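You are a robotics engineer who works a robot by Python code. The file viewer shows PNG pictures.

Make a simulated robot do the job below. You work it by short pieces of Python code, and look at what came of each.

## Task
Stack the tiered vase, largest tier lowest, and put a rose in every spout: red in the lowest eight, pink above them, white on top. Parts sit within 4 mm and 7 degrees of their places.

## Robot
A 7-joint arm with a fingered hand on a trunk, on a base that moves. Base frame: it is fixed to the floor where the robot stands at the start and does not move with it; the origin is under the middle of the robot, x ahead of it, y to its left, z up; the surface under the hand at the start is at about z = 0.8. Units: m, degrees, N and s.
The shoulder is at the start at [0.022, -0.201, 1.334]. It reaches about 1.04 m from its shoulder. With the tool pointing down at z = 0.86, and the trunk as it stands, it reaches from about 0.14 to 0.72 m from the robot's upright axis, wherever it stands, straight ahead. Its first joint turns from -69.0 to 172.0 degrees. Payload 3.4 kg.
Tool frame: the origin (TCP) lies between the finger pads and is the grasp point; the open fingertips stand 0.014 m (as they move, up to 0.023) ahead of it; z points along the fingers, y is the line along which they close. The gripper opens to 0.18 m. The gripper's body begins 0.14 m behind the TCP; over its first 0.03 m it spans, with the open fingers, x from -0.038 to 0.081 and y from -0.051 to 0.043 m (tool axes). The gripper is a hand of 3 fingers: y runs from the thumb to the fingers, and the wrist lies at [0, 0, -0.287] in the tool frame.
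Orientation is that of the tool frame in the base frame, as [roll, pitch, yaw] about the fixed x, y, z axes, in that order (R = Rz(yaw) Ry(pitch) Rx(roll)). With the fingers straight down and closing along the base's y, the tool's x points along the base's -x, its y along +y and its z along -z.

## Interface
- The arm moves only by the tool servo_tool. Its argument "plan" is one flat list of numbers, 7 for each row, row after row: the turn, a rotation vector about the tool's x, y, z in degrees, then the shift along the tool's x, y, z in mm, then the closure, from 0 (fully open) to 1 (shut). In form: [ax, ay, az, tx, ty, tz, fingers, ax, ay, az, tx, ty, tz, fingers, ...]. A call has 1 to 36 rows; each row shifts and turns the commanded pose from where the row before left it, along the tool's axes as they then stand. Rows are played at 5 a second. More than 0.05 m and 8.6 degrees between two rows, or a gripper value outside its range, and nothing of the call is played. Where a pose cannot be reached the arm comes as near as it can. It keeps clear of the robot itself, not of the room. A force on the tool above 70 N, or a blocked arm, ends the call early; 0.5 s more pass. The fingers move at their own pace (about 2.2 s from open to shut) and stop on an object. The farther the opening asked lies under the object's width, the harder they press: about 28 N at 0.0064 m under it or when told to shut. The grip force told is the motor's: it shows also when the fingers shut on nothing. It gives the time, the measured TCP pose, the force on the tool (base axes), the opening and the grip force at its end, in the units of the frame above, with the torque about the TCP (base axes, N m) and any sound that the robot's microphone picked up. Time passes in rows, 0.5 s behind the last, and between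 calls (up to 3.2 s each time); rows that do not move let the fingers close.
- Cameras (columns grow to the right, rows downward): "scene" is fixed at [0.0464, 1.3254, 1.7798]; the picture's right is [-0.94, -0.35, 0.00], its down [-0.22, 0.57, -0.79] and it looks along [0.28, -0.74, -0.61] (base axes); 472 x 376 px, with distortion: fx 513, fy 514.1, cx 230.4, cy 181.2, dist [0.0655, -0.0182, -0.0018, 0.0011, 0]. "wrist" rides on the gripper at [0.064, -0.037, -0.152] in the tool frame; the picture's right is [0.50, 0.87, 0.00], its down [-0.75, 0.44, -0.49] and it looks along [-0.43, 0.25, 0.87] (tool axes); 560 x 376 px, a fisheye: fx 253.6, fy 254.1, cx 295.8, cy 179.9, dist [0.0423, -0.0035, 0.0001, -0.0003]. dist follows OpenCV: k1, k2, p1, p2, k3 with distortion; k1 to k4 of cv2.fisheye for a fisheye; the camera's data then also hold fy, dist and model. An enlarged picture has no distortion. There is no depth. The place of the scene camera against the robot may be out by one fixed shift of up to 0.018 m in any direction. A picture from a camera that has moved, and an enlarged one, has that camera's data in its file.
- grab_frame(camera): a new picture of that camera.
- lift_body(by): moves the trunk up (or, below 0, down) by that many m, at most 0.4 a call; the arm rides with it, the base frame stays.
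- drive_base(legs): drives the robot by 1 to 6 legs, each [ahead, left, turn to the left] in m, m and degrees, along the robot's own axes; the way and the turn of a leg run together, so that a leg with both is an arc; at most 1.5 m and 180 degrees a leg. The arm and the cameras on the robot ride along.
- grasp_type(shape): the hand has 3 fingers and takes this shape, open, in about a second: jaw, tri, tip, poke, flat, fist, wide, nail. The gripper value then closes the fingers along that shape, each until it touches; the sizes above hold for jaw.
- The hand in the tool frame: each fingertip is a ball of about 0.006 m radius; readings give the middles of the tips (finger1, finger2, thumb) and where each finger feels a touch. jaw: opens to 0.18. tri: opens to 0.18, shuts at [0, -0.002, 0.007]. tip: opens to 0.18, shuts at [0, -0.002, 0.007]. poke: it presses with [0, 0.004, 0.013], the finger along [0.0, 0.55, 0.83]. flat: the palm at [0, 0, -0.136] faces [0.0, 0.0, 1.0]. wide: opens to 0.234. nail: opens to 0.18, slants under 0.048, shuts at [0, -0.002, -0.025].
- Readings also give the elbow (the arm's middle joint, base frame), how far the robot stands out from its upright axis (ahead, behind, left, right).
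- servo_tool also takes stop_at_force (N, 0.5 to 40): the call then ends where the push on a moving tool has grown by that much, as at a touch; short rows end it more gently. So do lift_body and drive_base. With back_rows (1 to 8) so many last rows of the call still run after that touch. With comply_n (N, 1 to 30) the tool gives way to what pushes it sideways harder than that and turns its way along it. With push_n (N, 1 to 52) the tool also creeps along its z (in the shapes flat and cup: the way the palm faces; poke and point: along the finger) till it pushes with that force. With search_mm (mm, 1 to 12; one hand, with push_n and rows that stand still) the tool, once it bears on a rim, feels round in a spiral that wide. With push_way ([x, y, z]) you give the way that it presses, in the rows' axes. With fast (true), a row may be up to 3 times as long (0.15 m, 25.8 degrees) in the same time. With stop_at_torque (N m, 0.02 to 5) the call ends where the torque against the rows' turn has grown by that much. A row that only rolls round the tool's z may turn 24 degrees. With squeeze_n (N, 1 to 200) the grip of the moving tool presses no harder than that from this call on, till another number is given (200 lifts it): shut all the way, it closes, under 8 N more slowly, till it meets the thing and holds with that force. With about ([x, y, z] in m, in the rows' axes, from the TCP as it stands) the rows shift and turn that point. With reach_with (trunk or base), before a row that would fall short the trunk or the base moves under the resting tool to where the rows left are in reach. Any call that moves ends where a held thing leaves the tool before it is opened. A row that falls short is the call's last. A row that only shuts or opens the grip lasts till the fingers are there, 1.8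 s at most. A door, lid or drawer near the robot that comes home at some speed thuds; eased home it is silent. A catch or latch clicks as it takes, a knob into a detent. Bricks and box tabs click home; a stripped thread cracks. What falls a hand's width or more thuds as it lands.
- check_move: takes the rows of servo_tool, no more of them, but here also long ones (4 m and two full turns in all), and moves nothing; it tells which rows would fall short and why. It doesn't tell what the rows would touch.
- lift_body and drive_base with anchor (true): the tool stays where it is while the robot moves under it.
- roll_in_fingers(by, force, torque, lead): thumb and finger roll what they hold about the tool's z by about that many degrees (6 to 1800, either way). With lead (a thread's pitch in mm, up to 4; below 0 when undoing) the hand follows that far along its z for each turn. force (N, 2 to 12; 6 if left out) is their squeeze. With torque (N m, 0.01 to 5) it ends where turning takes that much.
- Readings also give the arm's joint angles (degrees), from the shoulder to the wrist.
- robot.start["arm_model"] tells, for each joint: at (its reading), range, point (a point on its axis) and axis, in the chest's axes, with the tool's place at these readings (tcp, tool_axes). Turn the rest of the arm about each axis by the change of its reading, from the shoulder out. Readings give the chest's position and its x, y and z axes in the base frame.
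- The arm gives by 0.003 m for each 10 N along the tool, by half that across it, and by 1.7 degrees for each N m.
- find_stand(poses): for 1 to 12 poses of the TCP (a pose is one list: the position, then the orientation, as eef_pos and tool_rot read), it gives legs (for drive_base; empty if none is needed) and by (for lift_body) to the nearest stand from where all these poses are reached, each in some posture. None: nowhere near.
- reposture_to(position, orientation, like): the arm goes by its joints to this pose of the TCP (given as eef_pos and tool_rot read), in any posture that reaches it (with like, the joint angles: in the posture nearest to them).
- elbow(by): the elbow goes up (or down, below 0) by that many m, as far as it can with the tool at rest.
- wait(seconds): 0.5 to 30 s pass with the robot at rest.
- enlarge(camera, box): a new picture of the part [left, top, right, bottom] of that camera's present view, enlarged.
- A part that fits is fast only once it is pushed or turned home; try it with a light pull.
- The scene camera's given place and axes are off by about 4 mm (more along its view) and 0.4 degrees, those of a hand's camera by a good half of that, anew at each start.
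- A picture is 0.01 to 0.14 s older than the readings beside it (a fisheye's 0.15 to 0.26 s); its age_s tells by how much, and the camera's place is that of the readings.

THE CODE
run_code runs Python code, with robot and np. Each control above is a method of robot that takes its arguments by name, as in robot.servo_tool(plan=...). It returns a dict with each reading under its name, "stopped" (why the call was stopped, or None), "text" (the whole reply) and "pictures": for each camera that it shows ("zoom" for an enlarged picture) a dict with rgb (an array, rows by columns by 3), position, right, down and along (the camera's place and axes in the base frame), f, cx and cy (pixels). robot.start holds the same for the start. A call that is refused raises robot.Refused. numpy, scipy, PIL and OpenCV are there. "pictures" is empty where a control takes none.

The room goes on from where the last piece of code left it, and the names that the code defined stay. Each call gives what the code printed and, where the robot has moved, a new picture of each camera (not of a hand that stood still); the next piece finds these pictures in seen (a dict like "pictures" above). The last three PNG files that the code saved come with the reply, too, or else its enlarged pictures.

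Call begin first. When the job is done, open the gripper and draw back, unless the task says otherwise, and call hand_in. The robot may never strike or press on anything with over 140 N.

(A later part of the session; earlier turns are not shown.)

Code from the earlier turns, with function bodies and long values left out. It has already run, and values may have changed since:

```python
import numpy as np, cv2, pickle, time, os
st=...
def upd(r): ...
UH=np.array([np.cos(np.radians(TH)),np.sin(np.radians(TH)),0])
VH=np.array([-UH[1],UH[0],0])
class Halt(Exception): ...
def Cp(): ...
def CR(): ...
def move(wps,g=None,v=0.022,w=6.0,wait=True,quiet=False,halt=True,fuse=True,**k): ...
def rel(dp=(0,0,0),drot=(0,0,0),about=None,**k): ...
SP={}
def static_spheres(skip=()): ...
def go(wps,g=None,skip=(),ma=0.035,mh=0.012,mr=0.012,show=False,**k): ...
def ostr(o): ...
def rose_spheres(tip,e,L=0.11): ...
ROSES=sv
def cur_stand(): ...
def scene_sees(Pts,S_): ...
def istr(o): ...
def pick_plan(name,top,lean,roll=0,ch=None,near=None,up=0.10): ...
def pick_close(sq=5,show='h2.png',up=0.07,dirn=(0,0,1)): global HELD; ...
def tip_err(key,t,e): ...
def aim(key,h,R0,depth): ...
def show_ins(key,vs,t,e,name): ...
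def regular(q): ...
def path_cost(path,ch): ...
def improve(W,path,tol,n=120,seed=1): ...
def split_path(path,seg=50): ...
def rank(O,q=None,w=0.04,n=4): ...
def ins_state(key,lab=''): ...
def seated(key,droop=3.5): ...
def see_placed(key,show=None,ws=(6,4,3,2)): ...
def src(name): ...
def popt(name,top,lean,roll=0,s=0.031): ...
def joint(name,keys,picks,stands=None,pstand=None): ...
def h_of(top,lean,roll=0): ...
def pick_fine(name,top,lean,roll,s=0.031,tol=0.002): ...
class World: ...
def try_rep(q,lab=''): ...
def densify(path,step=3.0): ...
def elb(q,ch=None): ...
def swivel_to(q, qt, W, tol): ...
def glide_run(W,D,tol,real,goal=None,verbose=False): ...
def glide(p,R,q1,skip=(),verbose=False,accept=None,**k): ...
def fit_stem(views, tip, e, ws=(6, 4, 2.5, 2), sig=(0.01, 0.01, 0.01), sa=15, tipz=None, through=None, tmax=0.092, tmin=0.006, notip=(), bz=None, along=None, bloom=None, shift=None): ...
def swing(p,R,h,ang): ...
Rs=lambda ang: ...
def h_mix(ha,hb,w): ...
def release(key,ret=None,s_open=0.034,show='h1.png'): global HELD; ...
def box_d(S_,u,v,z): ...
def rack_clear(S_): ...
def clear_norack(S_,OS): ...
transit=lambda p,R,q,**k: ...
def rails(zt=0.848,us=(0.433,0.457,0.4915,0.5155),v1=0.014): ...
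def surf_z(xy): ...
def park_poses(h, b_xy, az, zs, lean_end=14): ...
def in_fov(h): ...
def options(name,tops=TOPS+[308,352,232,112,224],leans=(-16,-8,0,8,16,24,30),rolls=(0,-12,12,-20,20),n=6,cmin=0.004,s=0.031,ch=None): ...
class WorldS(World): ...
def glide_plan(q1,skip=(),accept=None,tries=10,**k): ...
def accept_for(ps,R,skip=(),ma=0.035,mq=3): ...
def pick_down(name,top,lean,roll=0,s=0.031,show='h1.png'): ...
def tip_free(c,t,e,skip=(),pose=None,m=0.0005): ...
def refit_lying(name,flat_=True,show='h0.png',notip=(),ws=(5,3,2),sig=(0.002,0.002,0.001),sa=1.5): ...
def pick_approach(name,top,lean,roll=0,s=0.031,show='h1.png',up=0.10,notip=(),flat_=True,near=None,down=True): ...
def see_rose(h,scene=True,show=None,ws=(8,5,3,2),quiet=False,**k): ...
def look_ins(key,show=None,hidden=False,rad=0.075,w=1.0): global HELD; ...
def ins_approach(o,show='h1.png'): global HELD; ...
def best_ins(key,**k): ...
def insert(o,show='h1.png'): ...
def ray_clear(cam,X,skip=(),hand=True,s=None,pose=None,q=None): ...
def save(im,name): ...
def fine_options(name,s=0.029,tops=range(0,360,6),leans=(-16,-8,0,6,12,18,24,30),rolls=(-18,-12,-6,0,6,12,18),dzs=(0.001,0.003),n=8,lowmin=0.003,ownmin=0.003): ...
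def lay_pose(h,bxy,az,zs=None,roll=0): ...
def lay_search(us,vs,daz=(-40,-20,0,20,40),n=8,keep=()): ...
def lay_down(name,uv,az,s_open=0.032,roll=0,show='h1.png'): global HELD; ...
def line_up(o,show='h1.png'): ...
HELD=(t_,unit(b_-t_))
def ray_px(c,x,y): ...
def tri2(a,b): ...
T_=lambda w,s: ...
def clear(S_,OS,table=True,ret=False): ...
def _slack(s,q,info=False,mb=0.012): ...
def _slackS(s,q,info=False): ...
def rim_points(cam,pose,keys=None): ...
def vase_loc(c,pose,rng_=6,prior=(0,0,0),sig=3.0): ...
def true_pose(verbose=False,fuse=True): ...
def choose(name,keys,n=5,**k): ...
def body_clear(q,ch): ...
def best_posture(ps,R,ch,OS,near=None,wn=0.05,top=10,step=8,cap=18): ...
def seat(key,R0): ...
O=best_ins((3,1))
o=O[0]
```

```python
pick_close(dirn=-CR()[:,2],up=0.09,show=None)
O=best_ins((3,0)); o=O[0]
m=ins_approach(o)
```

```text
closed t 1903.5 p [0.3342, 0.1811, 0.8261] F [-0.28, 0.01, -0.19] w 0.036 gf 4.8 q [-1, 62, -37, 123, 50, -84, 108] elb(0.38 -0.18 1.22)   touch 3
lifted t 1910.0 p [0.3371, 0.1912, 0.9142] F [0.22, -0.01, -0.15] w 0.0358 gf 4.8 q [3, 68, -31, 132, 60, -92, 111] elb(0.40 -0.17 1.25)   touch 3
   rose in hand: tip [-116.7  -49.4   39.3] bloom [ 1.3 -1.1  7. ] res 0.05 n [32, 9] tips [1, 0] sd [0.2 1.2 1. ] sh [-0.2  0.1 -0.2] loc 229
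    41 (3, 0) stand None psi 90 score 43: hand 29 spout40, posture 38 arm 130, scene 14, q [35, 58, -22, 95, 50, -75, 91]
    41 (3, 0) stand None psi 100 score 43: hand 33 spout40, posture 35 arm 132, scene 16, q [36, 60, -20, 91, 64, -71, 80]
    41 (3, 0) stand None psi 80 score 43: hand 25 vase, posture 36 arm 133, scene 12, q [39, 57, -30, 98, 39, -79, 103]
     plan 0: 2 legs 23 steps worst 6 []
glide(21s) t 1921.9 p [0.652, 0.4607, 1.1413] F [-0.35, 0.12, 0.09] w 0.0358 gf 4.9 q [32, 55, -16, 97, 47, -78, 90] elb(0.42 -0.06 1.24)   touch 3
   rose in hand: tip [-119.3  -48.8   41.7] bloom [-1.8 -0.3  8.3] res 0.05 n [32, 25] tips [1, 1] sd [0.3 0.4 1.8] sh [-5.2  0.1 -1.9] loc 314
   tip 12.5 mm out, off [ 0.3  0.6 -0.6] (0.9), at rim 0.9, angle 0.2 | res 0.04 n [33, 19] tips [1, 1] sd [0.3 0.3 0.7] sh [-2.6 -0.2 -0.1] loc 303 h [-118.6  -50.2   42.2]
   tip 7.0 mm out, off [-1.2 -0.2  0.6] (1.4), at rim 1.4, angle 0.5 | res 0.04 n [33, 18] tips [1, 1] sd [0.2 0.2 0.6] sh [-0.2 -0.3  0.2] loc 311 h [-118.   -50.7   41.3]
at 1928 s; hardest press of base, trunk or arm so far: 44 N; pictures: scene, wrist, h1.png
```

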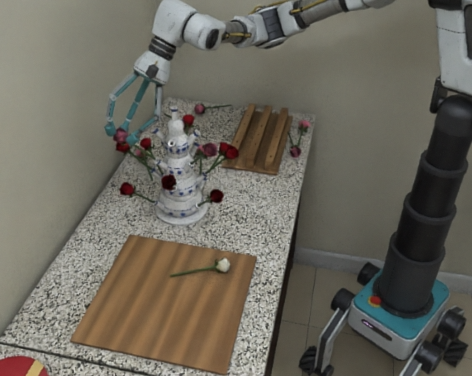

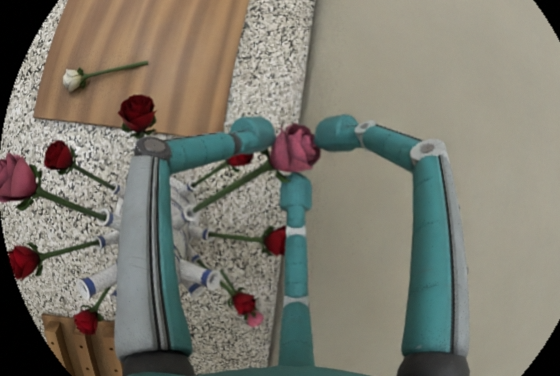

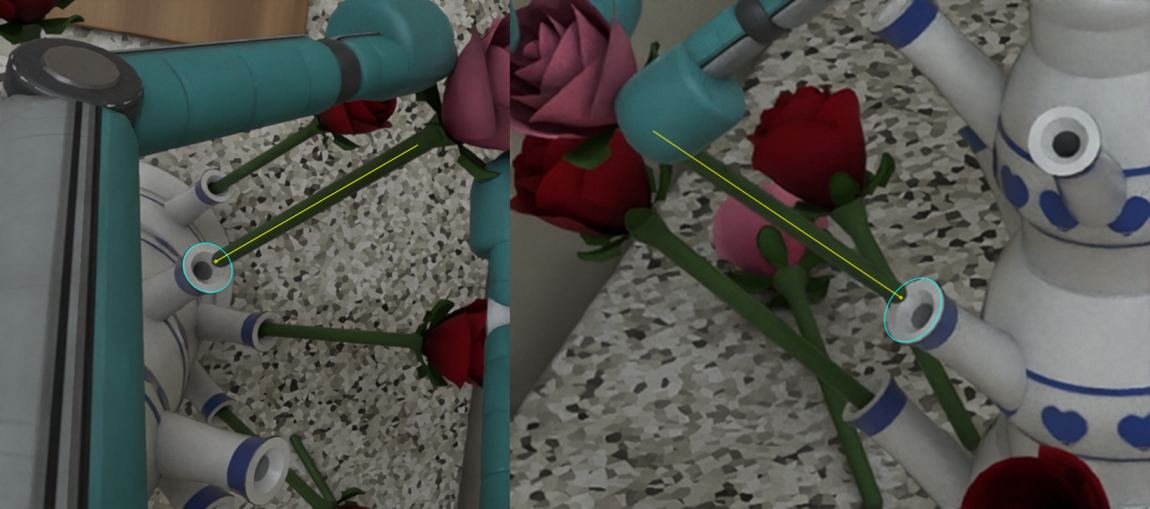

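```python
insert(o)
C1=choose('P1',[(3,3),(4,0)])
```

```text
hand clear 34 spout40
  enter depth 10.8 lat 0.5 ang 0.2 Fax -0.13 Flat 0.54 w 0.0354 
   tip -11.3 mm out, off [-1.2 -0.2  0.6] (1.3), at rim 1.3, angle 0.2 | res 0.05 n [29, 14] tips [0, 0] sd [0.5 0.6 0.8] sh [-0. -0.  0.] loc 294 h [-118.1  -51.2   41.4]
  in depth 26.0 lat 0.6 ang 0.2 Fax -0.13 Flat 0.39 w 0.0347 
  seat 32.5 False depth 32.4 lat 2.2 ang 0.3 Fax -0.40 Flat 0.25 w 0.0355 
!! t 1941.5 p [0.626, 0.4188, 1.0818] F [0.2, 1.2, 0.4] w 0.0355 gf 4.4 q [17, 58, -10, 105, 45, -73, 94] elb(0.40 -0.11 1.22) stopped in row 5: the force on the tool changed by as much a  touch 3
  seat 34.0 True depth 33.8 lat 1.1 ang 0.3 Fax 0.77 Flat 0.45 w 0.0355 
   retreat 70: hand 29 arm 133
back t 1952.5 p [0.6042, 0.3854, 1.1385] F [0.12, 0.2, -0.28] w 0.0542 gf 0.0 q [10, 63, -1, 115, 50, -78, 98] elb(0.41 -0.15 1.25)   
   placed (3, 0) angle 4.3 tilt 43.3 res 0.05 n [22, 13] sd [0.6 0.8 1.  0.3 0.3] loc 296
79 P1 top 278 lean 0 roll 12: 14 backwall (low 5 own 12 vis 3) posture 24 [0, 68, -3, 72, 68, -69, -87] 
      -> (4, 0) stand None psi 120 score 43: hand 39 vase, posture 34 arm 93, scene 32, q [0, 65, 14, 106, 49, -62, -138]
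77 P1 top 278 lean 0 roll 12: 14 backwall (low 5 own 12 vis 3) posture 24 [0, 68, -3, 72, 68, -69, -87] 
      -> (3, 3) stand None psi 150 score 43: hand 25 rose@23, posture 30 arm 89, scene 10, q [-20, 35, 34, 119, 20, -50, -126]
73 P1 top 270 lean 16 roll 20: 13 backwall (low 3 own 15 vis 4) posture 11 [-9, 74, -1, 59, 103, -57, -107] 
      -> (4, 0) stand None psi 130 score 43: hand 33 backwall, posture 20 arm 118, scene 40, q [18, 70, 5, 89, 77, -72, -152]
72 P1 top 270 lean 16 roll 20: 13 backwall (low 3 own 15 vis 4) posture 11 [-9, 74, -1, 59, 103, -57, -107] 
      -> (3, 3) stand None psi 120 score 43: hand 29 vase, posture 29 arm 110, scene 10, q [-9, 65, 17, 113, 37, -86, -88]
at 1952 s; hardest press of base, trunk or arm so far: 44 N; pictures: scene, wrist, h1.png
```

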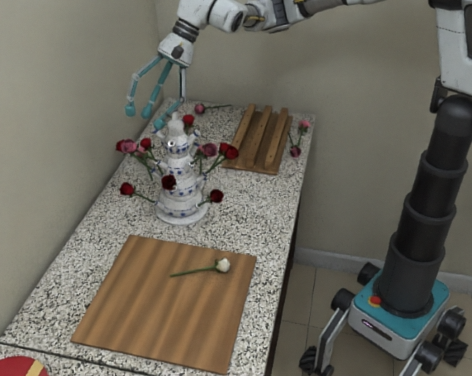

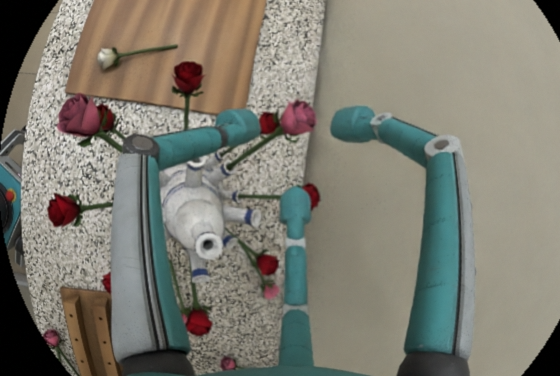

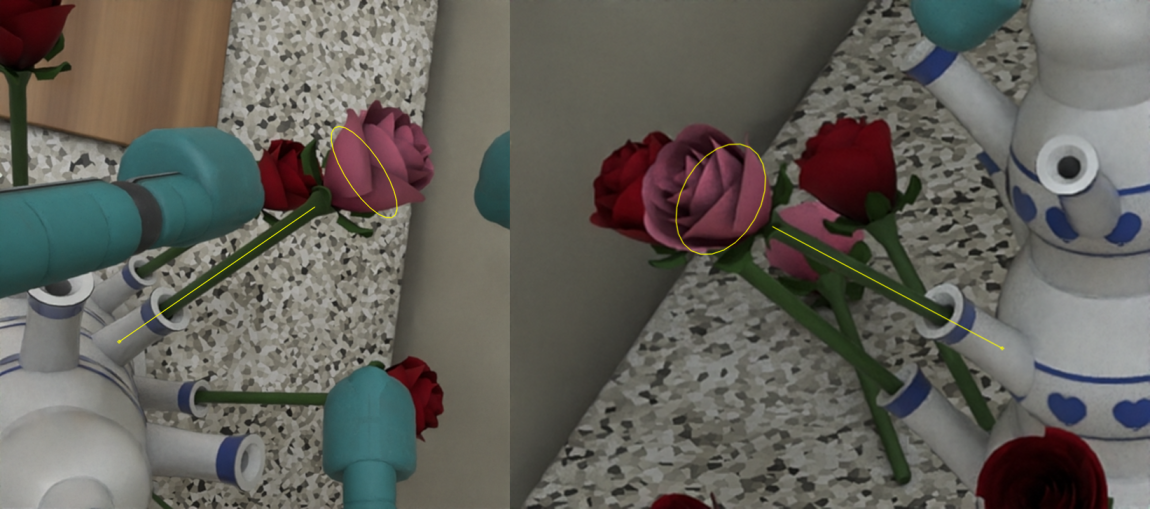

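```python
pick_approach('P1',280,0,12,show='h0.png',s=0.030)
```

```text
plan 0: 3 legs 34 steps worst -1 []
glide(27s) t 1968.2 p [0.7706, 0.1211, 0.9256] F [0.06, 0.02, 0.04] w 0.0479 gf 0.2 q [-2, 68, 0, 74, 66, -70, -88] elb(0.40 -0.18 1.27)   
   refit: bloom shift [-0.7  1.  -0.2] no tip in () {'res': 0.05, 'n': [20, 14], 'tips': [1, 1], 'sd': array([0.2, 0.3, 0.3, 0.2, 0.2]), 'wid': 5.6, 'sh': array([ 0.1,  0.1, -0. ])} loc 283
   clear 13 backwall low 5 own 12
err [ 0.2  0.7 -0. ] [-0.1  0.  -0.3] t 1976.0 p [0.7826, 0.1327, 0.8259] F [0.06, 0.28, 0.15] w 0.0479 gf 0.1 q [16, 57, -13, 52, 61, -63, -100] elb(0.40 -0.11 1.22)   
   off by [-0.7  0.2 -0.4] loc 129
at 1976 s; hardest press of base, trunk or arm so far: 44 N; pictures: scene, wrist, h0.png
```

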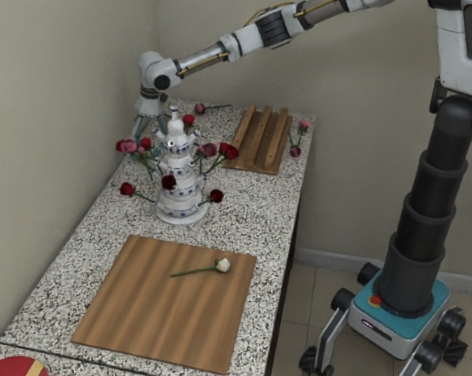

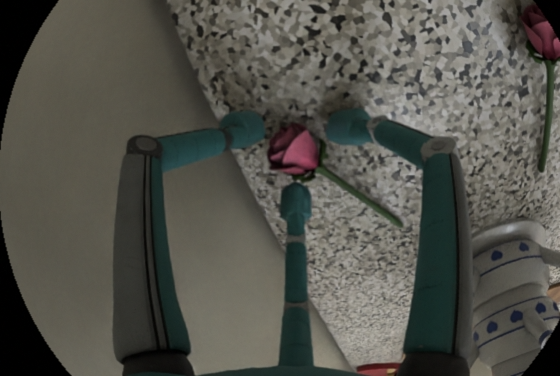

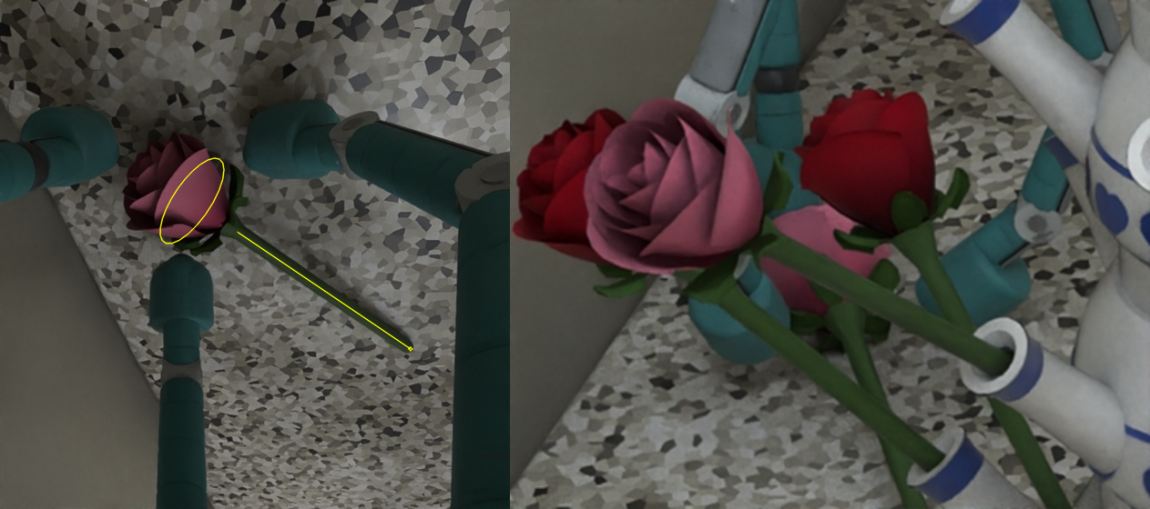

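```python
pick_close(dirn=-CR()[:,2],up=0.045,show=None)
go((Cp()-VH*0.09-UH*0.035+np.array([0,0,0.04]),CR()),v=0.015,mh=0.012,mr=0.015,show=True,quiet=True)
O=best_ins((3,3)); o=O[0]
m=ins_approach(o)
```

```text
closed t 1979.4 p [0.7826, 0.1328, 0.8258] F [0.05, -0.68, -0.2] w 0.0321 gf 5.5 q [16, 57, -13, 52, 61, -63, -100] elb(0.40 -0.11 1.22)   touch 3
lifted t 1985.3 p [0.7758, 0.1279, 0.8699] F [0.11, -0.35, 0.2] w 0.0319 gf 5.0 q [7, 62, -7, 64, 63, -67, -94] elb(0.40 -0.15 1.24)   touch 3
   rose in hand: tip [-21.2 129.7  22.2] bloom [-0.5  0.9  5.7] res 0.05 n [32, 13] tips [1, 0] sd [0.3 0.9 0.8] sh [ 0.4  0.3 -0.1] loc 194
   plan: arm 73 sidewall@8, hand 25 backwall@0, rose 45 table@0, ikerr 0.1, q [-28, 68, 21, 79, 70, -66, -93] marg [38, 79, 126, 61, 94, 48, 78]
    41 (3, 3) stand None psi 150 score 43: hand 25 spout43, posture 31 arm 80, scene 10, q [-21, 37, 33, 118, 20, -49, -127]
    40 (3, 3) stand None psi 200 score 43: hand 29 rose@23, posture 25 arm 64, scene 10, q [-19, 45, 47, 74, 139, -56, 118]
    40 (3, 3) stand None psi 190 score 43: hand 26 spout43, posture 32 arm 87, scene 10, q [-18, 36, 52, 92, 114, -47, 140]
     plan 0: 2 legs 18 steps worst -9 []
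glide(24s) t 1999.2 p [0.7127, 0.2205, 1.1395] F [0.09, 0.25, -0.23] w 0.0325 gf 5.2 q [-23, 37, 33, 119, 19, -48, -125] elb(0.25 -0.23 1.13)   touch 3
   rose in hand: tip [-20.3 128.2  20.6] bloom [ 1.4 -0.9  8.6] res 0.05 n [28, 32] tips [1, 1] sd [0.3 0.4 0.4] sh [-0.4 -0.1 -0.1] loc 38
   tip 16.4 mm out, off [-1.4 -0.9  0.6] (1.8), at rim 2.1, angle 1.0 | res 0.05 n [28, 24] tips [1, 0] sd [0.2 0.6 0.6] sh [-0.4 -0.3  0.1] loc 39 h [-19.4 127.3  17.3]
   tip 5.2 mm out, off [-0.2 -0.1  0.1] (0.3), at rim 0.3, angle 0.2 | res 0.09 n [27, 22] tips [1, 0] sd [0.2 0.5 0.5] sh [-0.1 -0.1  0. ] loc 39 h [-19.9 127.7  18.1]
at 2005 s; hardest press of base, trunk or arm so far: 44 N; pictures: scene, wrist, h1.png
```

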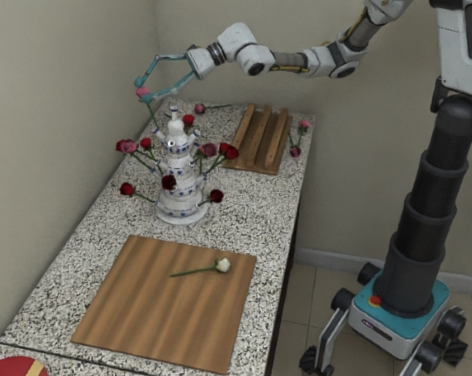

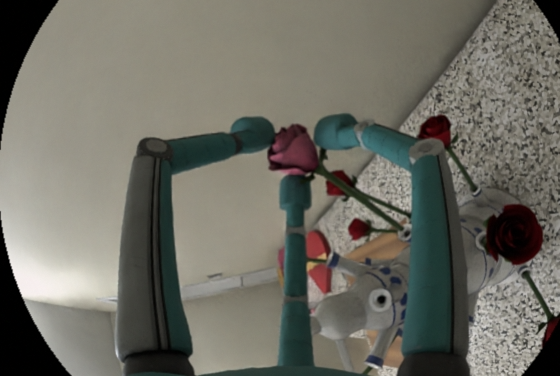

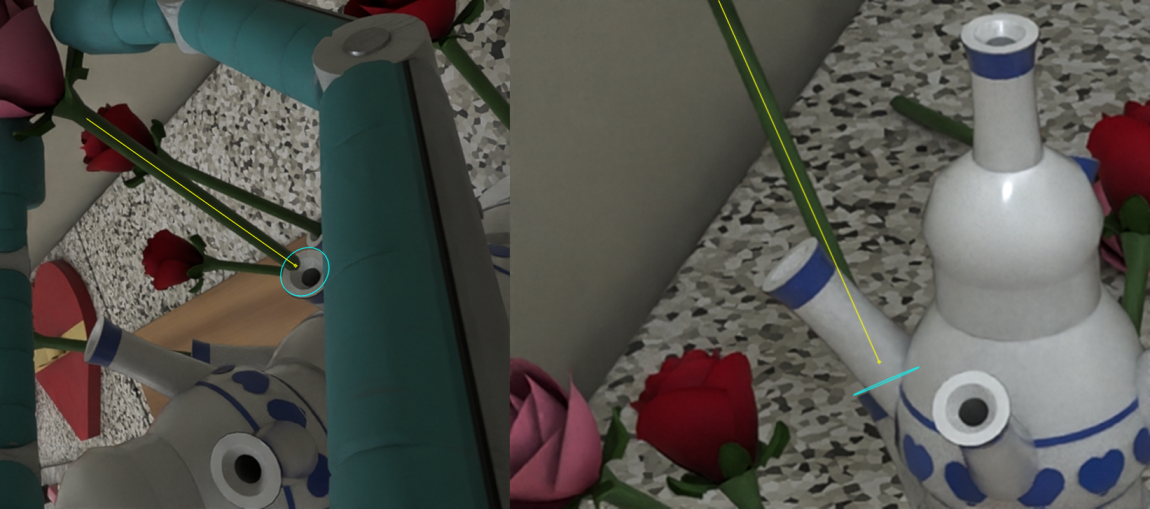

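```python
insert(o)
C2=choose('P2',[(3,2),(4,0)])
```

```text
hand clear 21 spout43
  enter depth 11.6 lat 1.3 ang 0.3 Fax -0.04 Flat 0.89 w 0.0327 
   tip -10.9 mm out, off [ 0.1  0.1 -0. ] (0.1), at rim 0.2, angle 0.5 | res 0.06 n [24, 17] tips [0, 0] sd [0.7 0.7 0.8] sh [-0.2 -0.1  0.1] loc 38 h [-19.4 127.9  16.7]
  in depth 27.0 lat 1.3 ang 0.1 Fax -0.39 Flat 0.36 w 0.0325 
!! t 2015.6 p [0.6688, 0.2443, 1.0776] F [0.1, 0.1, -0.1] w 0.033 gf 5.1 q [-20, 26, 25, 118, 4, -44, -124] elb(0.19 -0.19 1.08) stopped in row 10: the force on the tool changed by as much   touch 3
  seat 32.5 True depth 30.8 lat 1.3 ang 0.1 Fax 0.47 Flat 0.19 w 0.0330 
   retreat 90: hand 22 arm 78
back t 2026.9 p [0.6032, 0.1908, 1.1114] F [0.3, -0.15, 0.14] w 0.0565 gf 0.1 q [-31, 21, 30, 133, 4, -47, -123] elb(0.13 -0.24 1.10)   
   placed (3, 3) angle 4.4 tilt 42.5 res 0.07 n [15, 11] sd [1.1 0.8 1.1 0.6 0.3] loc 58
80 P2 top 278 lean 8 roll 0: 29 rack (low 7 own 13 vis 5) posture 20 [-27, 51, 36, 97, 63, -92, -68] 
      -> (4, 0) stand None psi 120 score 43: hand 37 rose@33, posture 26 arm 113, scene 35, q [11, 68, 7, 100, 59, -69, -146]
79 P2 top 288 lean 16 roll 12: 22 rack (low 5 own 11 vis 11) posture 19 [-28, 33, 49, 106, 56, -89, -91] 
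      -> (3, 2) stand None psi -70 score 43: hand 42 rose@12, posture 26 arm 115, scene 28, q [-29, 3, 64, 116, 127, -63, 69]
79 P2 top 270 lean 8 roll 0: 30 rack (low 7 own 16 vis 3) posture 20 [-27, 51, 36, 97, 63, -92, -60] 
      -> (4, 0) stand None psi 120 score 43: hand 35 rose@33, posture 25 arm 173, scene 38, q [19, 54, 13, 99, 49, -82, -147]
79 P2 top 288 lean 8 roll 0: 28 rack (low 7 own 9 vis 9) posture 20 [-27, 51, 36, 97, 63, -92, -78] 
      -> (3, 2) stand None psi -40 score 43: hand 40 rose@12, posture 22 arm 90, scene 28, q [-23, 25, 61, 93, 134, -91, 54]
at 2027 s; hardest press of base, trunk or arm so far: 44 N; pictures: scene, wrist, h1.png
```

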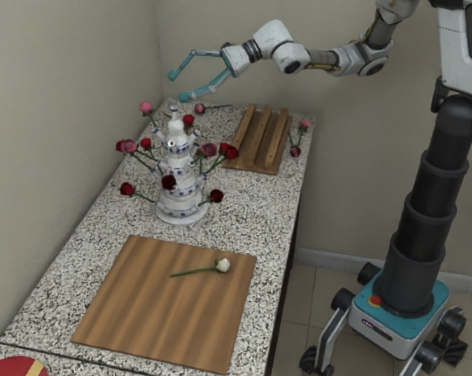

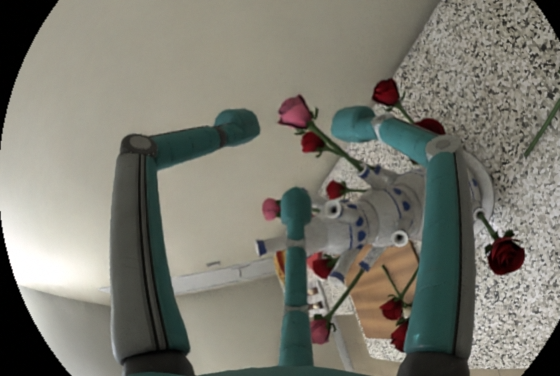

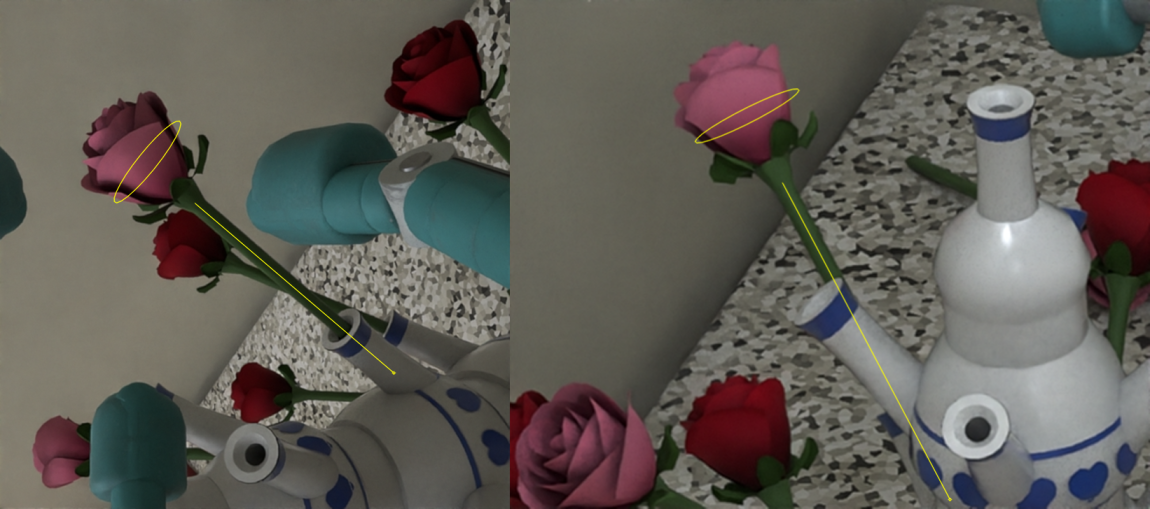

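```python
pick_approach('P2',286,12,6,show='h0.png')
```

```text
plan 0: 2 legs 17 steps worst -5 []
glide(11s) t 2033.0 p [0.6103, 0.0277, 0.9218] F [0.03, -0.16, 0.12] w 0.0488 gf 0.2 q [-22, 37, 46, 103, 53, -97, -86] elb(0.25 -0.23 1.13)   
   refit: bloom shift [-0.1  0.1  0. ] no tip in (1,) {'res': 0.05, 'n': [29, 23], 'tips': [1, 0], 'sd': array([0.2, 0.5, 0.4, 0.2, 0.2]), 'wid': 5.6, 'sh': array([-0.1, -0. , -0. ])} loc 254
   clear 25 rack low 6 own 11
err [-0.1 -0.8  1.1] [-0.1  0.3 -0.3] t 2040.3 p [0.6123, 0.0521, 0.8249] F [0.11, 0.27, -0.01] w 0.0488 gf 0.1 q [-18, 34, 36, 92, 47, -86, -90] elb(0.24 -0.20 1.11)   
   off by [ 0.   1.6 -1.1] loc 221
at 2040 s; hardest press of base, trunk or arm so far: 44 N; pictures: scene, wrist, h0.png
```

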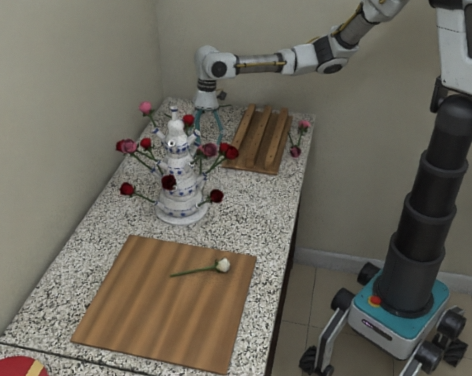

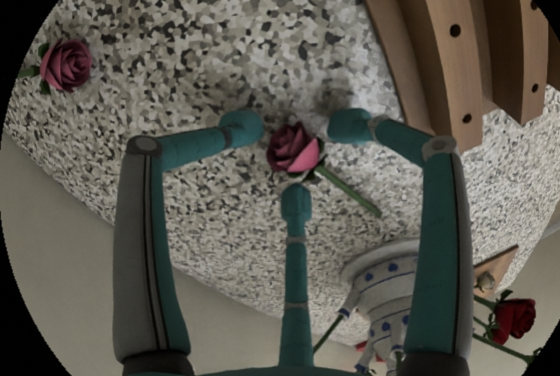

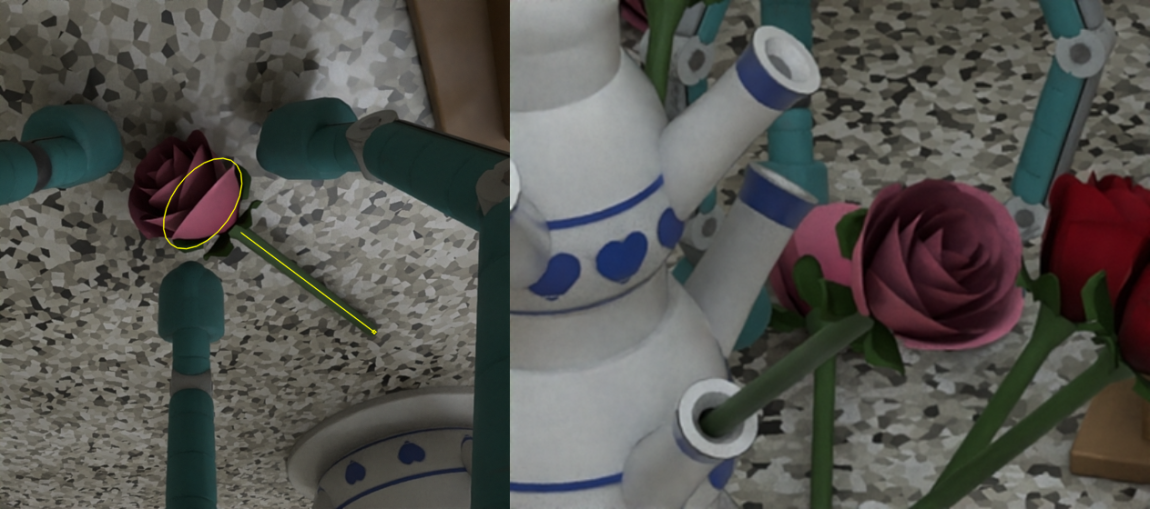

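```python
def lift_ok(name,dirn,up):
    r=ROSES[name]; OS=static_spheres((name,)); c=min((clear(rose_spheres(r['tip']+np.array(dirn)*d,r['e']),OS,table=False) for d in np.arange(0.02,up+0.001,0.01)),key=lambda c:c[0])
    print('   lift: rose clear %.0f %s'%(c[0]*1000,c[1])); assert c[0]>0.008
lift_ok('P2',-CR()[:,2],0.09)
pick_close(dirn=-CR()[:,2],up=0.09,show=None)
O=best_ins((3,2)); o=O[0]
m=ins_approach(o)
```

```text
lift: rose clear 61 rack
closed t 2044.0 p [0.6124, 0.052, 0.8251] F [-0.26, -0.06, 0.41] w 0.0323 gf 5.4 q [-18, 34, 36, 92, 47, -86, -90] elb(0.24 -0.20 1.11)   touch 3
lifted t 2050.6 p [0.61, 0.0298, 0.9128] F [-0.44, -0.51, -0.22] w 0.0347 gf 3.3 q [-22, 36, 45, 103, 52, -96, -86] elb(0.25 -0.23 1.13)   touch 3
   rose in hand: tip [-30.3 121.9  44. ] bloom [1.  0.5 4.3] res 0.06 n [32, 27] tips [1, 0] sd [0.2 1.2 0.9] sh [0.7 0.2 0. ] loc 247
    41 (3, 2) stand None psi -50 score 43: hand 38 rose@12, posture 30 arm 105, scene 28, q [-24, 16, 65, 102, 131, -83, 64]
    40 (3, 2) stand None psi -60 score 43: hand 34 rose@12, posture 32 arm 109, scene 28, q [-26, 10, 64, 107, 132, -74, 64]
    40 (3, 2) stand None psi -80 score 43: hand 42 rose@12, posture 22 arm 105, scene 28, q [-31, -1, 59, 117, 136, -54, 64]
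     plan 0: 3 legs 29 steps worst 3 []
  glide 8/28 model off 49 mm t 2054.2 p [0.4993, 0.0564, 0.9529] F [-1.0, -0.9, -0.7] w 0.0346 gf 4.1 q [-24, 18, 66, 110, 80, -98, -54] elb(0.14 -0.22 1.08)   touch 3
glide(30s) t 2060.7 p [0.4738, 0.1553, 1.1334] F [-0.41, -0.18, -0.09] w 0.0342 gf 3.8 q [-22, 15, 66, 102, 130, -85, 65] elb(0.13 -0.20 1.07)   touch 3
   rose in hand: tip [-29.1 124.3  45.9] bloom [2.3 2.4 8. ] res 0.14 n [28, 28] tips [1, 1] sd [0.2 1.  0.6] sh [-0.9  0.1 -0.9] loc 999
   tip 14.4 mm out, off [0.7 0.2 0.4] (0.9), at rim 0.9, angle 0.5 | res 0.06 n [33, 29] tips [1, 1] sd [0.2 0.5 0.3] sh [-0.6 -0.2  0. ] loc 999 h [-30.3 123.2  44.5]
   tip 6.3 mm out, off [0.6 0.8 0.8] (1.3), at rim 1.3, angle 0.3 | res 0.05 n [33, 32] tips [1, 1] sd [0.2 0.5 0.3] sh [-0.7 -0.1 -0.1] loc 999 h [-30.6 123.5  45.1]
at 2066 s; hardest press of base, trunk or arm so far: 44 N; pictures: scene, wrist, h1.png
```

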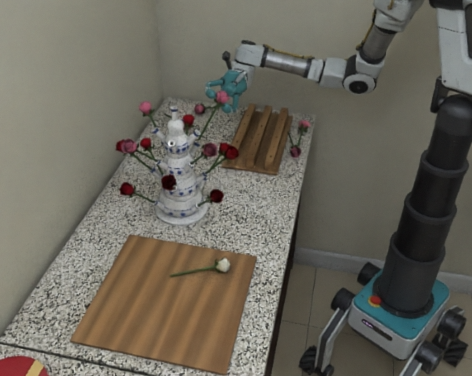

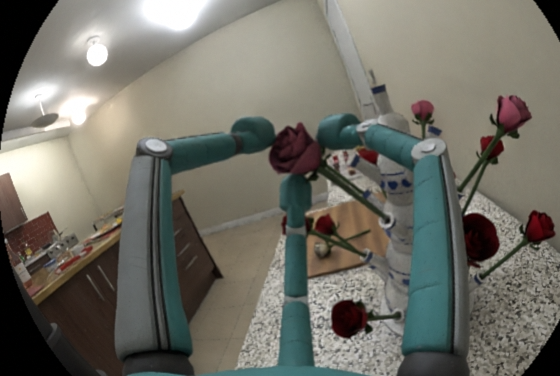

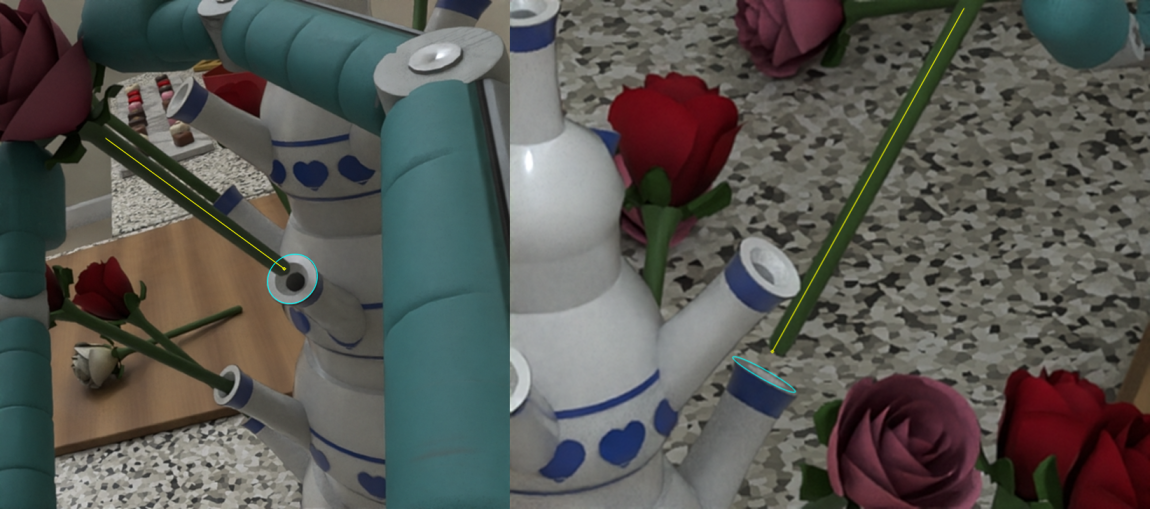

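```python
insert(o)
C4=choose('P4',[(4,0),(4,1)]); C3=choose('P3',[(4,0),(4,1)])
```

```text
hand clear 41 rose@12
  enter depth 12.1 lat 0.5 ang 0.2 Fax -0.24 Flat 0.14 w 0.0342 
   tip -12.6 mm out, off [-0.6  0.8  0.4] (1.1), at rim 0.9, angle 0.7 | res 0.06 n [29, 29] tips [0, 0] sd [0.8 1.3 0.9] sh [-0.2 -0.  -0.1] loc 34 h [-30.7 123.2  45.9]
  in depth 26.5 lat 1.3 ang 0.1 Fax -0.44 Flat 0.36 w 0.0343 
  seat 32.5 False depth 31.7 lat 1.3 ang 0.1 Fax 0.26 Flat 0.42 w 0.0340 
!! t 2078.8 p [0.4999, 0.1948, 1.072] F [-0.3, -0.3, 0.4] w 0.0349 gf 3.6 q [-15, 17, 60, 89, 126, -88, 56] elb(0.16 -0.17 1.06) stopped in row 5: the force on the tool changed by as much a  touch 3
  seat 34.0 True depth 33.4 lat 1.2 ang 0.2 Fax 0.52 Flat 0.31 w 0.0349 
   retreat 70: hand 37 arm 113
back t 2089.7 p [0.5103, 0.1282, 1.0564] F [0.42, -0.15, -0.19] w 0.057 gf 0.0 q [-18, 20, 65, 81, 129, -95, 53] elb(0.17 -0.19 1.07)   
   placed (3, 2) angle 2.7 tilt 41.4 res 0.09 n [23, 23] sd [0.6 1.1 1.  0.7 0.6] loc 57
79 P4 top 270 lean 8 roll 0: 42 P3 (low 7 own 16 vis 3) posture 21 [-20, 48, 40, 84, 42, -94, 63] 
      -> (4, 0) stand None psi 130 score 43: hand 29 rose@33, posture 24 arm 84, scene 39, q [0, 73, 15, 97, 75, -57, -148]
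79 P4 top 278 lean 8 roll 0: 44 P3 (low 7 own 13 vis 5) posture 21 [-20, 48, 40, 84, 42, -94, 55] 
      -> (4, 0) stand None psi 110 score 43: hand 39 rose@33, posture 25 arm 143, scene 33, q [26, 52, 6, 99, 38, -90, -147]
79 P4 top 12 lean 16 roll -12: 46 P3 (low 5 own 11 vis 10) posture 24 [-14, 28, 54, 98, 24, -91, -51] 
      -> (4, 0) stand None psi 140 score 43: hand 26 rose@33, posture 27 arm 134, scene 40, q [23, 59, 22, 84, 76, -88, 86]
78 P4 top 288 lean 8 roll 0: 47 P3 (low 7 own 9 vis 9) posture 21 [-20, 48, 40, 84, 42, -94, 45] 
      -> (4, 0) stand None psi 110 score 43: hand 39 vase, posture 20 arm 159, scene 30, q [23, 58, 2, 100, 43, -85, -152]
79 P3 top 12 lean 8 roll 0: 40 sidewall (low 7 own 9 vis 9) posture 25 [-21, 64, 33, 54, 62, -90, 53] 
      -> (4, 0) stand None psi 130 score 43: hand 28 rose@33, posture 34 arm 157, scene 40, q [18, 51, 22, 95, 58, -81, 99]
79 P3 top 22 lean 8 roll 0: 40 sidewall (low 7 own 13 vis 5) posture 25 [-21, 64, 33, 54, 62, -90, 43] 
      -> (4, 0) stand None psi 130 score 43: hand 27 rose@33, posture 34 arm 157, scene 40, q [18, 51, 22, 95, 58, -81, 89]
78 P3 top 12 lean 8 roll 0: 40 sidewall (low 7 own 9 vis 9) posture 25 [-21, 64, 33, 54, 62, -90, 53] 
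      -> (4, 1) stand None psi 80 score 43: hand 44 vase, posture 28 arm 173, scene 12, q [34, 55, -10, 108, 64, -87, 71]
78 P3 top 22 lean 8 roll 0: 40 sidewall (low 7 own 13 vis 5) posture 25 [-21, 64, 33, 54, 62, -90, 43] 
      -> (4, 1) stand None psi 70 score 43: hand 49 vase, posture 25 arm 148, scene 9, q [30, 49, -8, 115, 49, -90, 68]
at 2090 s; hardest press of base, trunk or arm so far: 44 N; pictures: scene, wrist, h1.png
```

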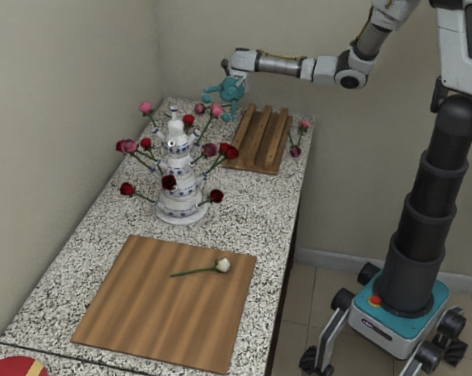

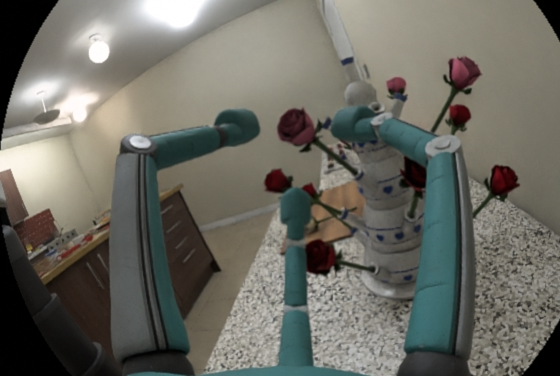

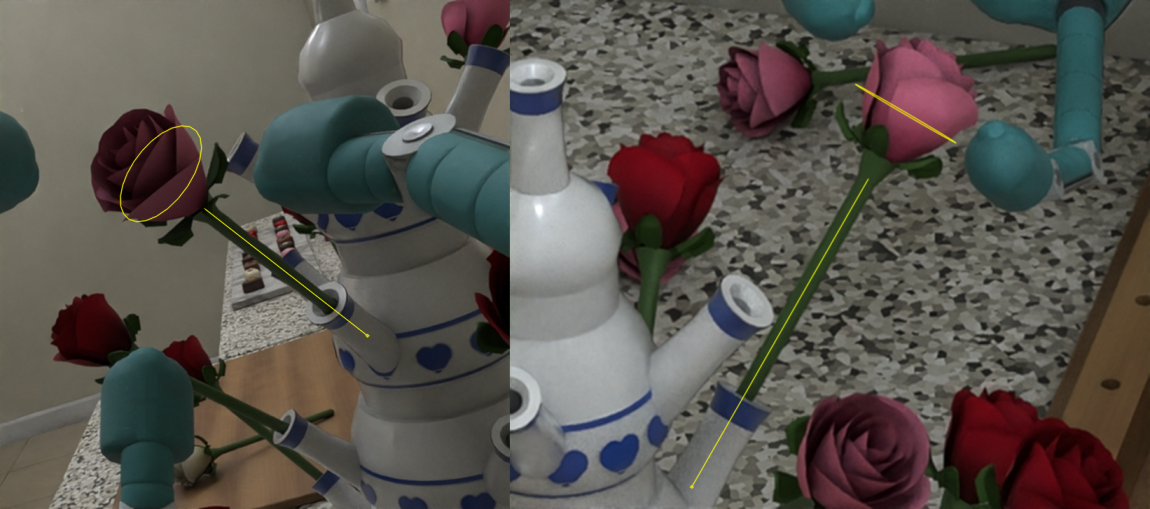

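```python
pick_approach('P4',14,14,-8,show='h0.png')
```

```text
plan 0: 2 legs 26 steps worst -14 []
glide(24s) t 2101.4 p [0.6947, -0.0792, 0.9209] F [0.17, 0.23, -0.14] w 0.0493 gf 0.0 q [-26, 37, 47, 98, 35, -88, -40] elb(0.24 -0.24 1.14)   
   refit: bloom shift [-1.   0.3  0. ] no tip in () {'res': 0.06, 'n': [29, 13], 'tips': [1, 1], 'sd': array([0.4, 0.2, 0.4, 0.2, 0.2]), 'wid': 5.1, 'sh': array([ 0. , -0.1,  0.2])} loc 219
   clear 46 P3 low 5 own 11
err [1.4 2.  0.7] [-0.   0.3 -0.2] t 2109.5 p [0.7208, -0.0792, 0.8251] F [0.09, 0.03, -0.02] w 0.0493 gf 0.1 q [-20, 38, 39, 80, 33, -74, -44] elb(0.26 -0.22 1.13)   
   off by [-1.5 -1.1 -0.4] loc 158
at 2112 s; hardest press of base, trunk or arm so far: 44 N; pictures: scene, wrist, h0.png
```

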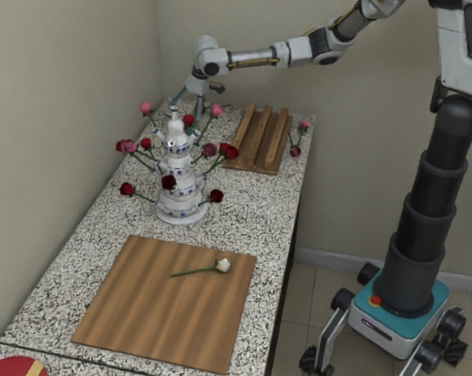

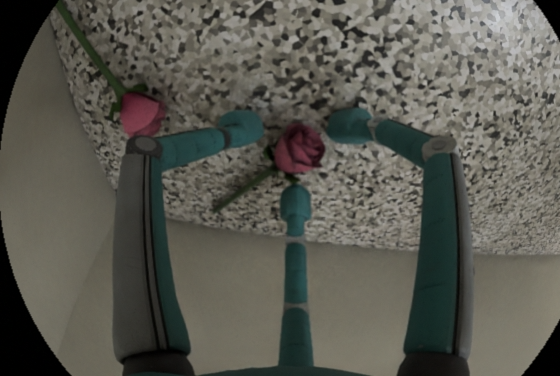

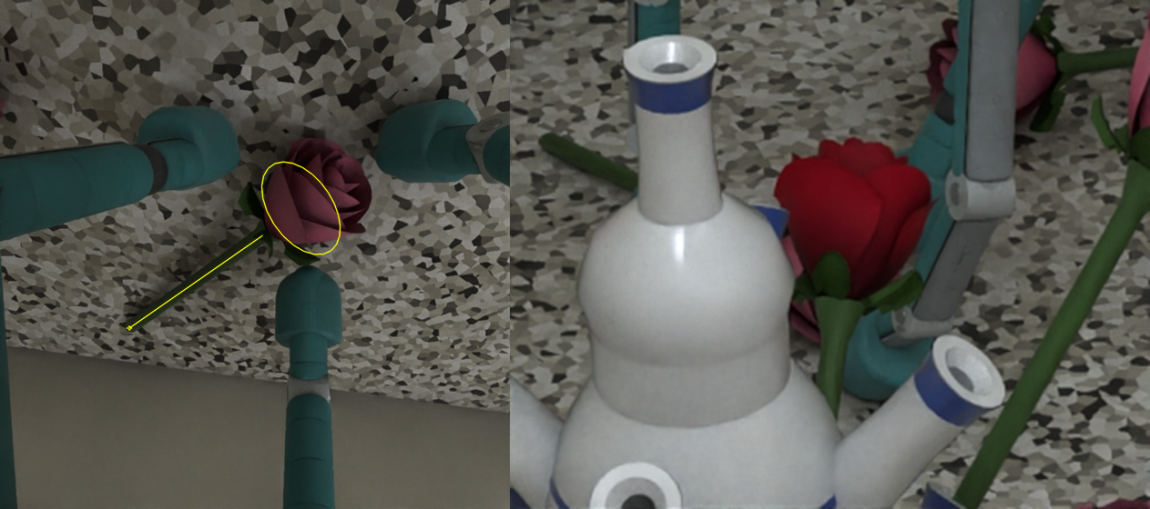

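```python
lift_ok('P4',-CR()[:,2],0.09)
pick_close(dirn=-CR()[:,2],up=0.09,show=None)
O=best_ins((4,0)); o=O[0]
m=ins_approach(o)
```

```text
lift: rose clear 39 backwall
closed t 2114.9 p [0.722, -0.0791, 0.8256] F [-0.62, -0.67, 0.81] w 0.0322 gf 5.9 q [-20, 38, 39, 80, 33, -74, -44] elb(0.26 -0.22 1.13)   touch 3
lifted t 2121.7 p [0.6969, -0.0797, 0.9129] F [0.26, 0.04, -0.01] w 0.0328 gf 5.3 q [-25, 37, 47, 96, 35, -87, -41] elb(0.25 -0.24 1.14)   touch 3
   rose in hand: tip [-122.4  -37.1   45.7] bloom [-2.4 -0.2  6.5] res 0.05 n [32, 19] tips [1, 1] sd [0.7 0.2 0.5] sh [0.4 0.1 0.2] loc 187
    40 (4, 0) stand None psi 140 score 43: hand 25 rose@33, posture 39 arm 142, scene 40, q [17, 58, 20, 87, 76, -76, 84]
    40 (4, 0) stand None psi 130 score 43: hand 30 rose@33, posture 33 arm 165, scene 40, q [21, 54, 19, 93, 60, -82, 94]
    40 (4, 0) stand None psi 120 score 43: hand 37 rose@33, posture 31 arm 162, scene 40, q [23, 55, 11, 96, 51, -84, 106]
     plan 0: 2 legs 37 steps worst -8 []
  glide 19/36 model off 43 mm t 2130.4 p [0.7643, 0.0486, 1.1442] F [-0.7, 0.3, 0.5] w 0.0318 gf 5.7 q [7, 39, 72, 94, 56, -101, 68] elb(0.33 -0.12 1.14)   touch 3
glide(52s) t 2140.6 p [0.7261, 0.3476, 1.2034] F [0.16, 0.11, -0.31] w 0.0314 gf 4.6 q [15, 57, 24, 89, 75, -77, 84] elb(0.40 -0.12 1.23)   touch 3
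   rose in hand: tip [-120.9  -36.2   45.3] bloom [-0.3  0.2  7.6] res 0.05 n [29, 32] tips [1, 1] sd [0.3 0.3 0.5] sh [-0.3 -0.2  0.1] loc 109
   tip 13.2 mm out, off [-0.6 -1.5  0.8] (1.8), at rim 1.9, angle 0.4 | res 0.04 n [31, 31] tips [1, 1] sd [0.2 0.2 0.4] sh [-0.4 -0.1 -0.1] loc 131 h [-121.8  -38.    45. ]
   tip 6.8 mm out, off [ 1.  -2.7 -0.3] (2.9), at rim 3.1, angle 1.1 | res 0.04 n [31, 31] tips [1, 1] sd [0.2 0.2 0.4] sh [-0.2 -0.1 -0. ] loc 151 h [-123.1  -33.8   43.9]
   tip 5.8 mm out, off [-0.  -2.4  0.5] (2.4), at rim 2.5, angle 0.5 | res 0.05 n [30, 30] tips [1, 1] sd [0.2 0.2 0.4] sh [-0.1 -0.1  0.1] loc 155 h [-121.7  -34.1   43.5]
   tip 5.1 mm out, off [ 0.6 -2.2 -0.1] (2.3), at rim 2.3, angle 0.4 | res 0.04 n [31, 30] tips [1, 1] sd [0.3 0.3 0.6] sh [-0.1 -0.4  0.4] loc 151 h [-120.2  -35.1   42.7]
at 2150 s; hardest press of base, trunk or arm so far: 44 N; pictures: scene, wrist, h1.png
```

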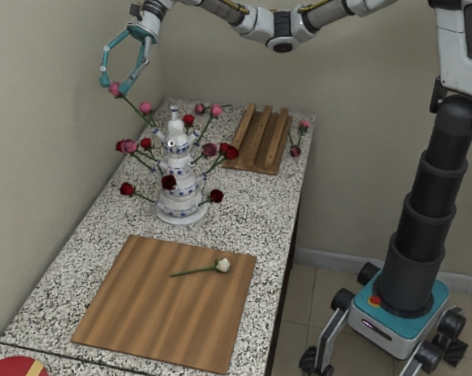

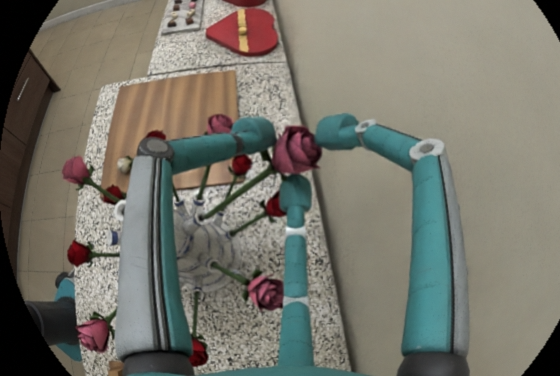

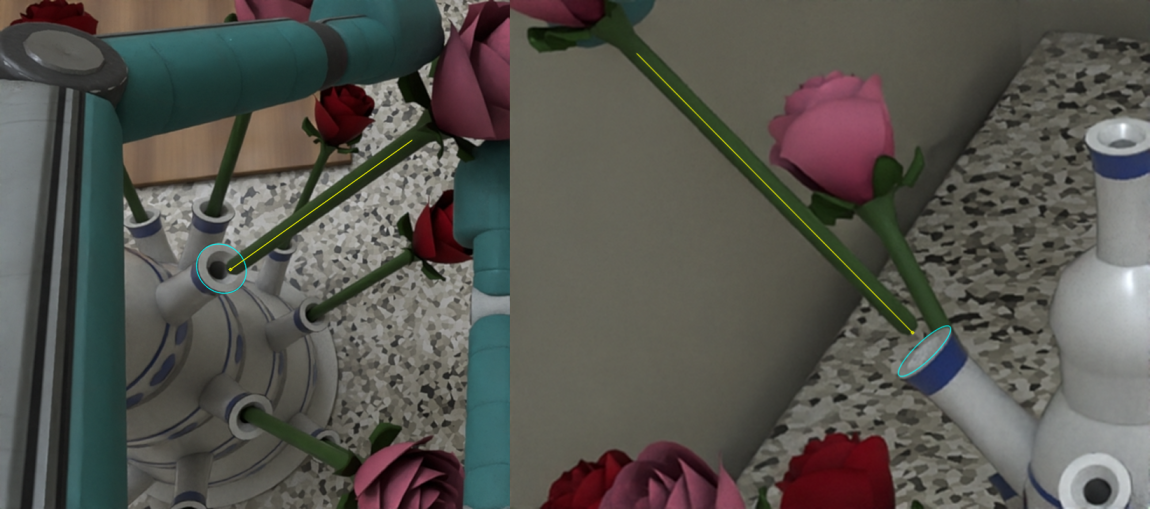

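```python
key=o['key']; tp,tR,l=true_pose(); print('true-commanded',((tp-Cp())*1000).round(1),'HELD',(HELD[0]*1000).round(1),st.bias)
m=look_ins(key,w=0.5)
for i in range(4):
    move(aim(key,HELD,o['R'],-0.004),v=0.002,quiet=True,stop_at_force=1.3); m=look_ins(key,w=0.3)
    if m['lat']<0.0016: break
if m['lat']<0.0022: insert(o)
```

```text
true-commanded [-0.5 -0.6 -1.8] HELD [-121.6  -35.3   44. ] [-0.0008  0.0008 -0.0003]
   tip 5.1 mm out, off [ 0.6 -2.3 -0. ] (2.3), at rim 2.4, angle 0.4 | res 0.05 n [31, 30] tips [1, 1] sd [0.2 0.2 0.5] sh [-0.1 -0.3  0.3] loc 150 h [-120.2  -35.2   42.6]
   tip 3.8 mm out, off [-0.3 -0.3  0.3] (0.5), at rim 0.5, angle 0.1 | res 0.05 n [30, 30] tips [1, 1] sd [0.2 0.2 0.4] sh [-0.1  0.  -0.1] loc 146 h [-122.2  -35.6   42.7]
   hand clear 31 rose@33
  enter depth 10.7 lat 0.8 ang 0.2 Fax -0.17 Flat 0.24 w 0.0316 
   tip -9.4 mm out, off [ 0.1  1.  -0.3] (1.1), at rim 1.0, angle 0.6 | res 0.05 n [27, 29] tips [0, 0] sd [0.6 0.3 0.8] sh [ 0.  0. -0.] loc 181 h [-120.9  -36.2   43.8]
  in depth 27.8 lat 0.3 ang 0.2 Fax -0.03 Flat 0.63 w 0.0315 
  seat 32.5 False depth 32.8 lat 1.2 ang 0.4 Fax -0.12 Flat 0.53 w 0.0314 
!! t 2165.0 p [0.6773, 0.336, 1.1433] F [0.4, 0.3, 0.9] w 0.0318 gf 5.3 q [3, 48, 31, 100, 69, -74, 86] elb(0.35 -0.14 1.17) stopped in row 5: the force on the tool changed by as much a  touch 3
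  seat 34.0 True depth 32.7 lat 2.3 ang 0.4 Fax 0.92 Flat 0.24 w 0.0318 
   retreat 70: hand 21 arm 148
back t 2175.9 p [0.6697, 0.2805, 1.1846] F [0.09, -0.23, 0.09] w 0.056 gf 0.2 q [-2, 49, 42, 106, 73, -82, 87] elb(0.35 -0.17 1.18)   
   placed (4, 0) angle 4.2 tilt 42.9 res 0.05 n [20, 23] sd [0.9 0.4 1.  0.2 0.2] loc 172
at 2176 s; hardest press of base, trunk or arm so far: 44 N; pictures: scene, wrist, h1.png
```

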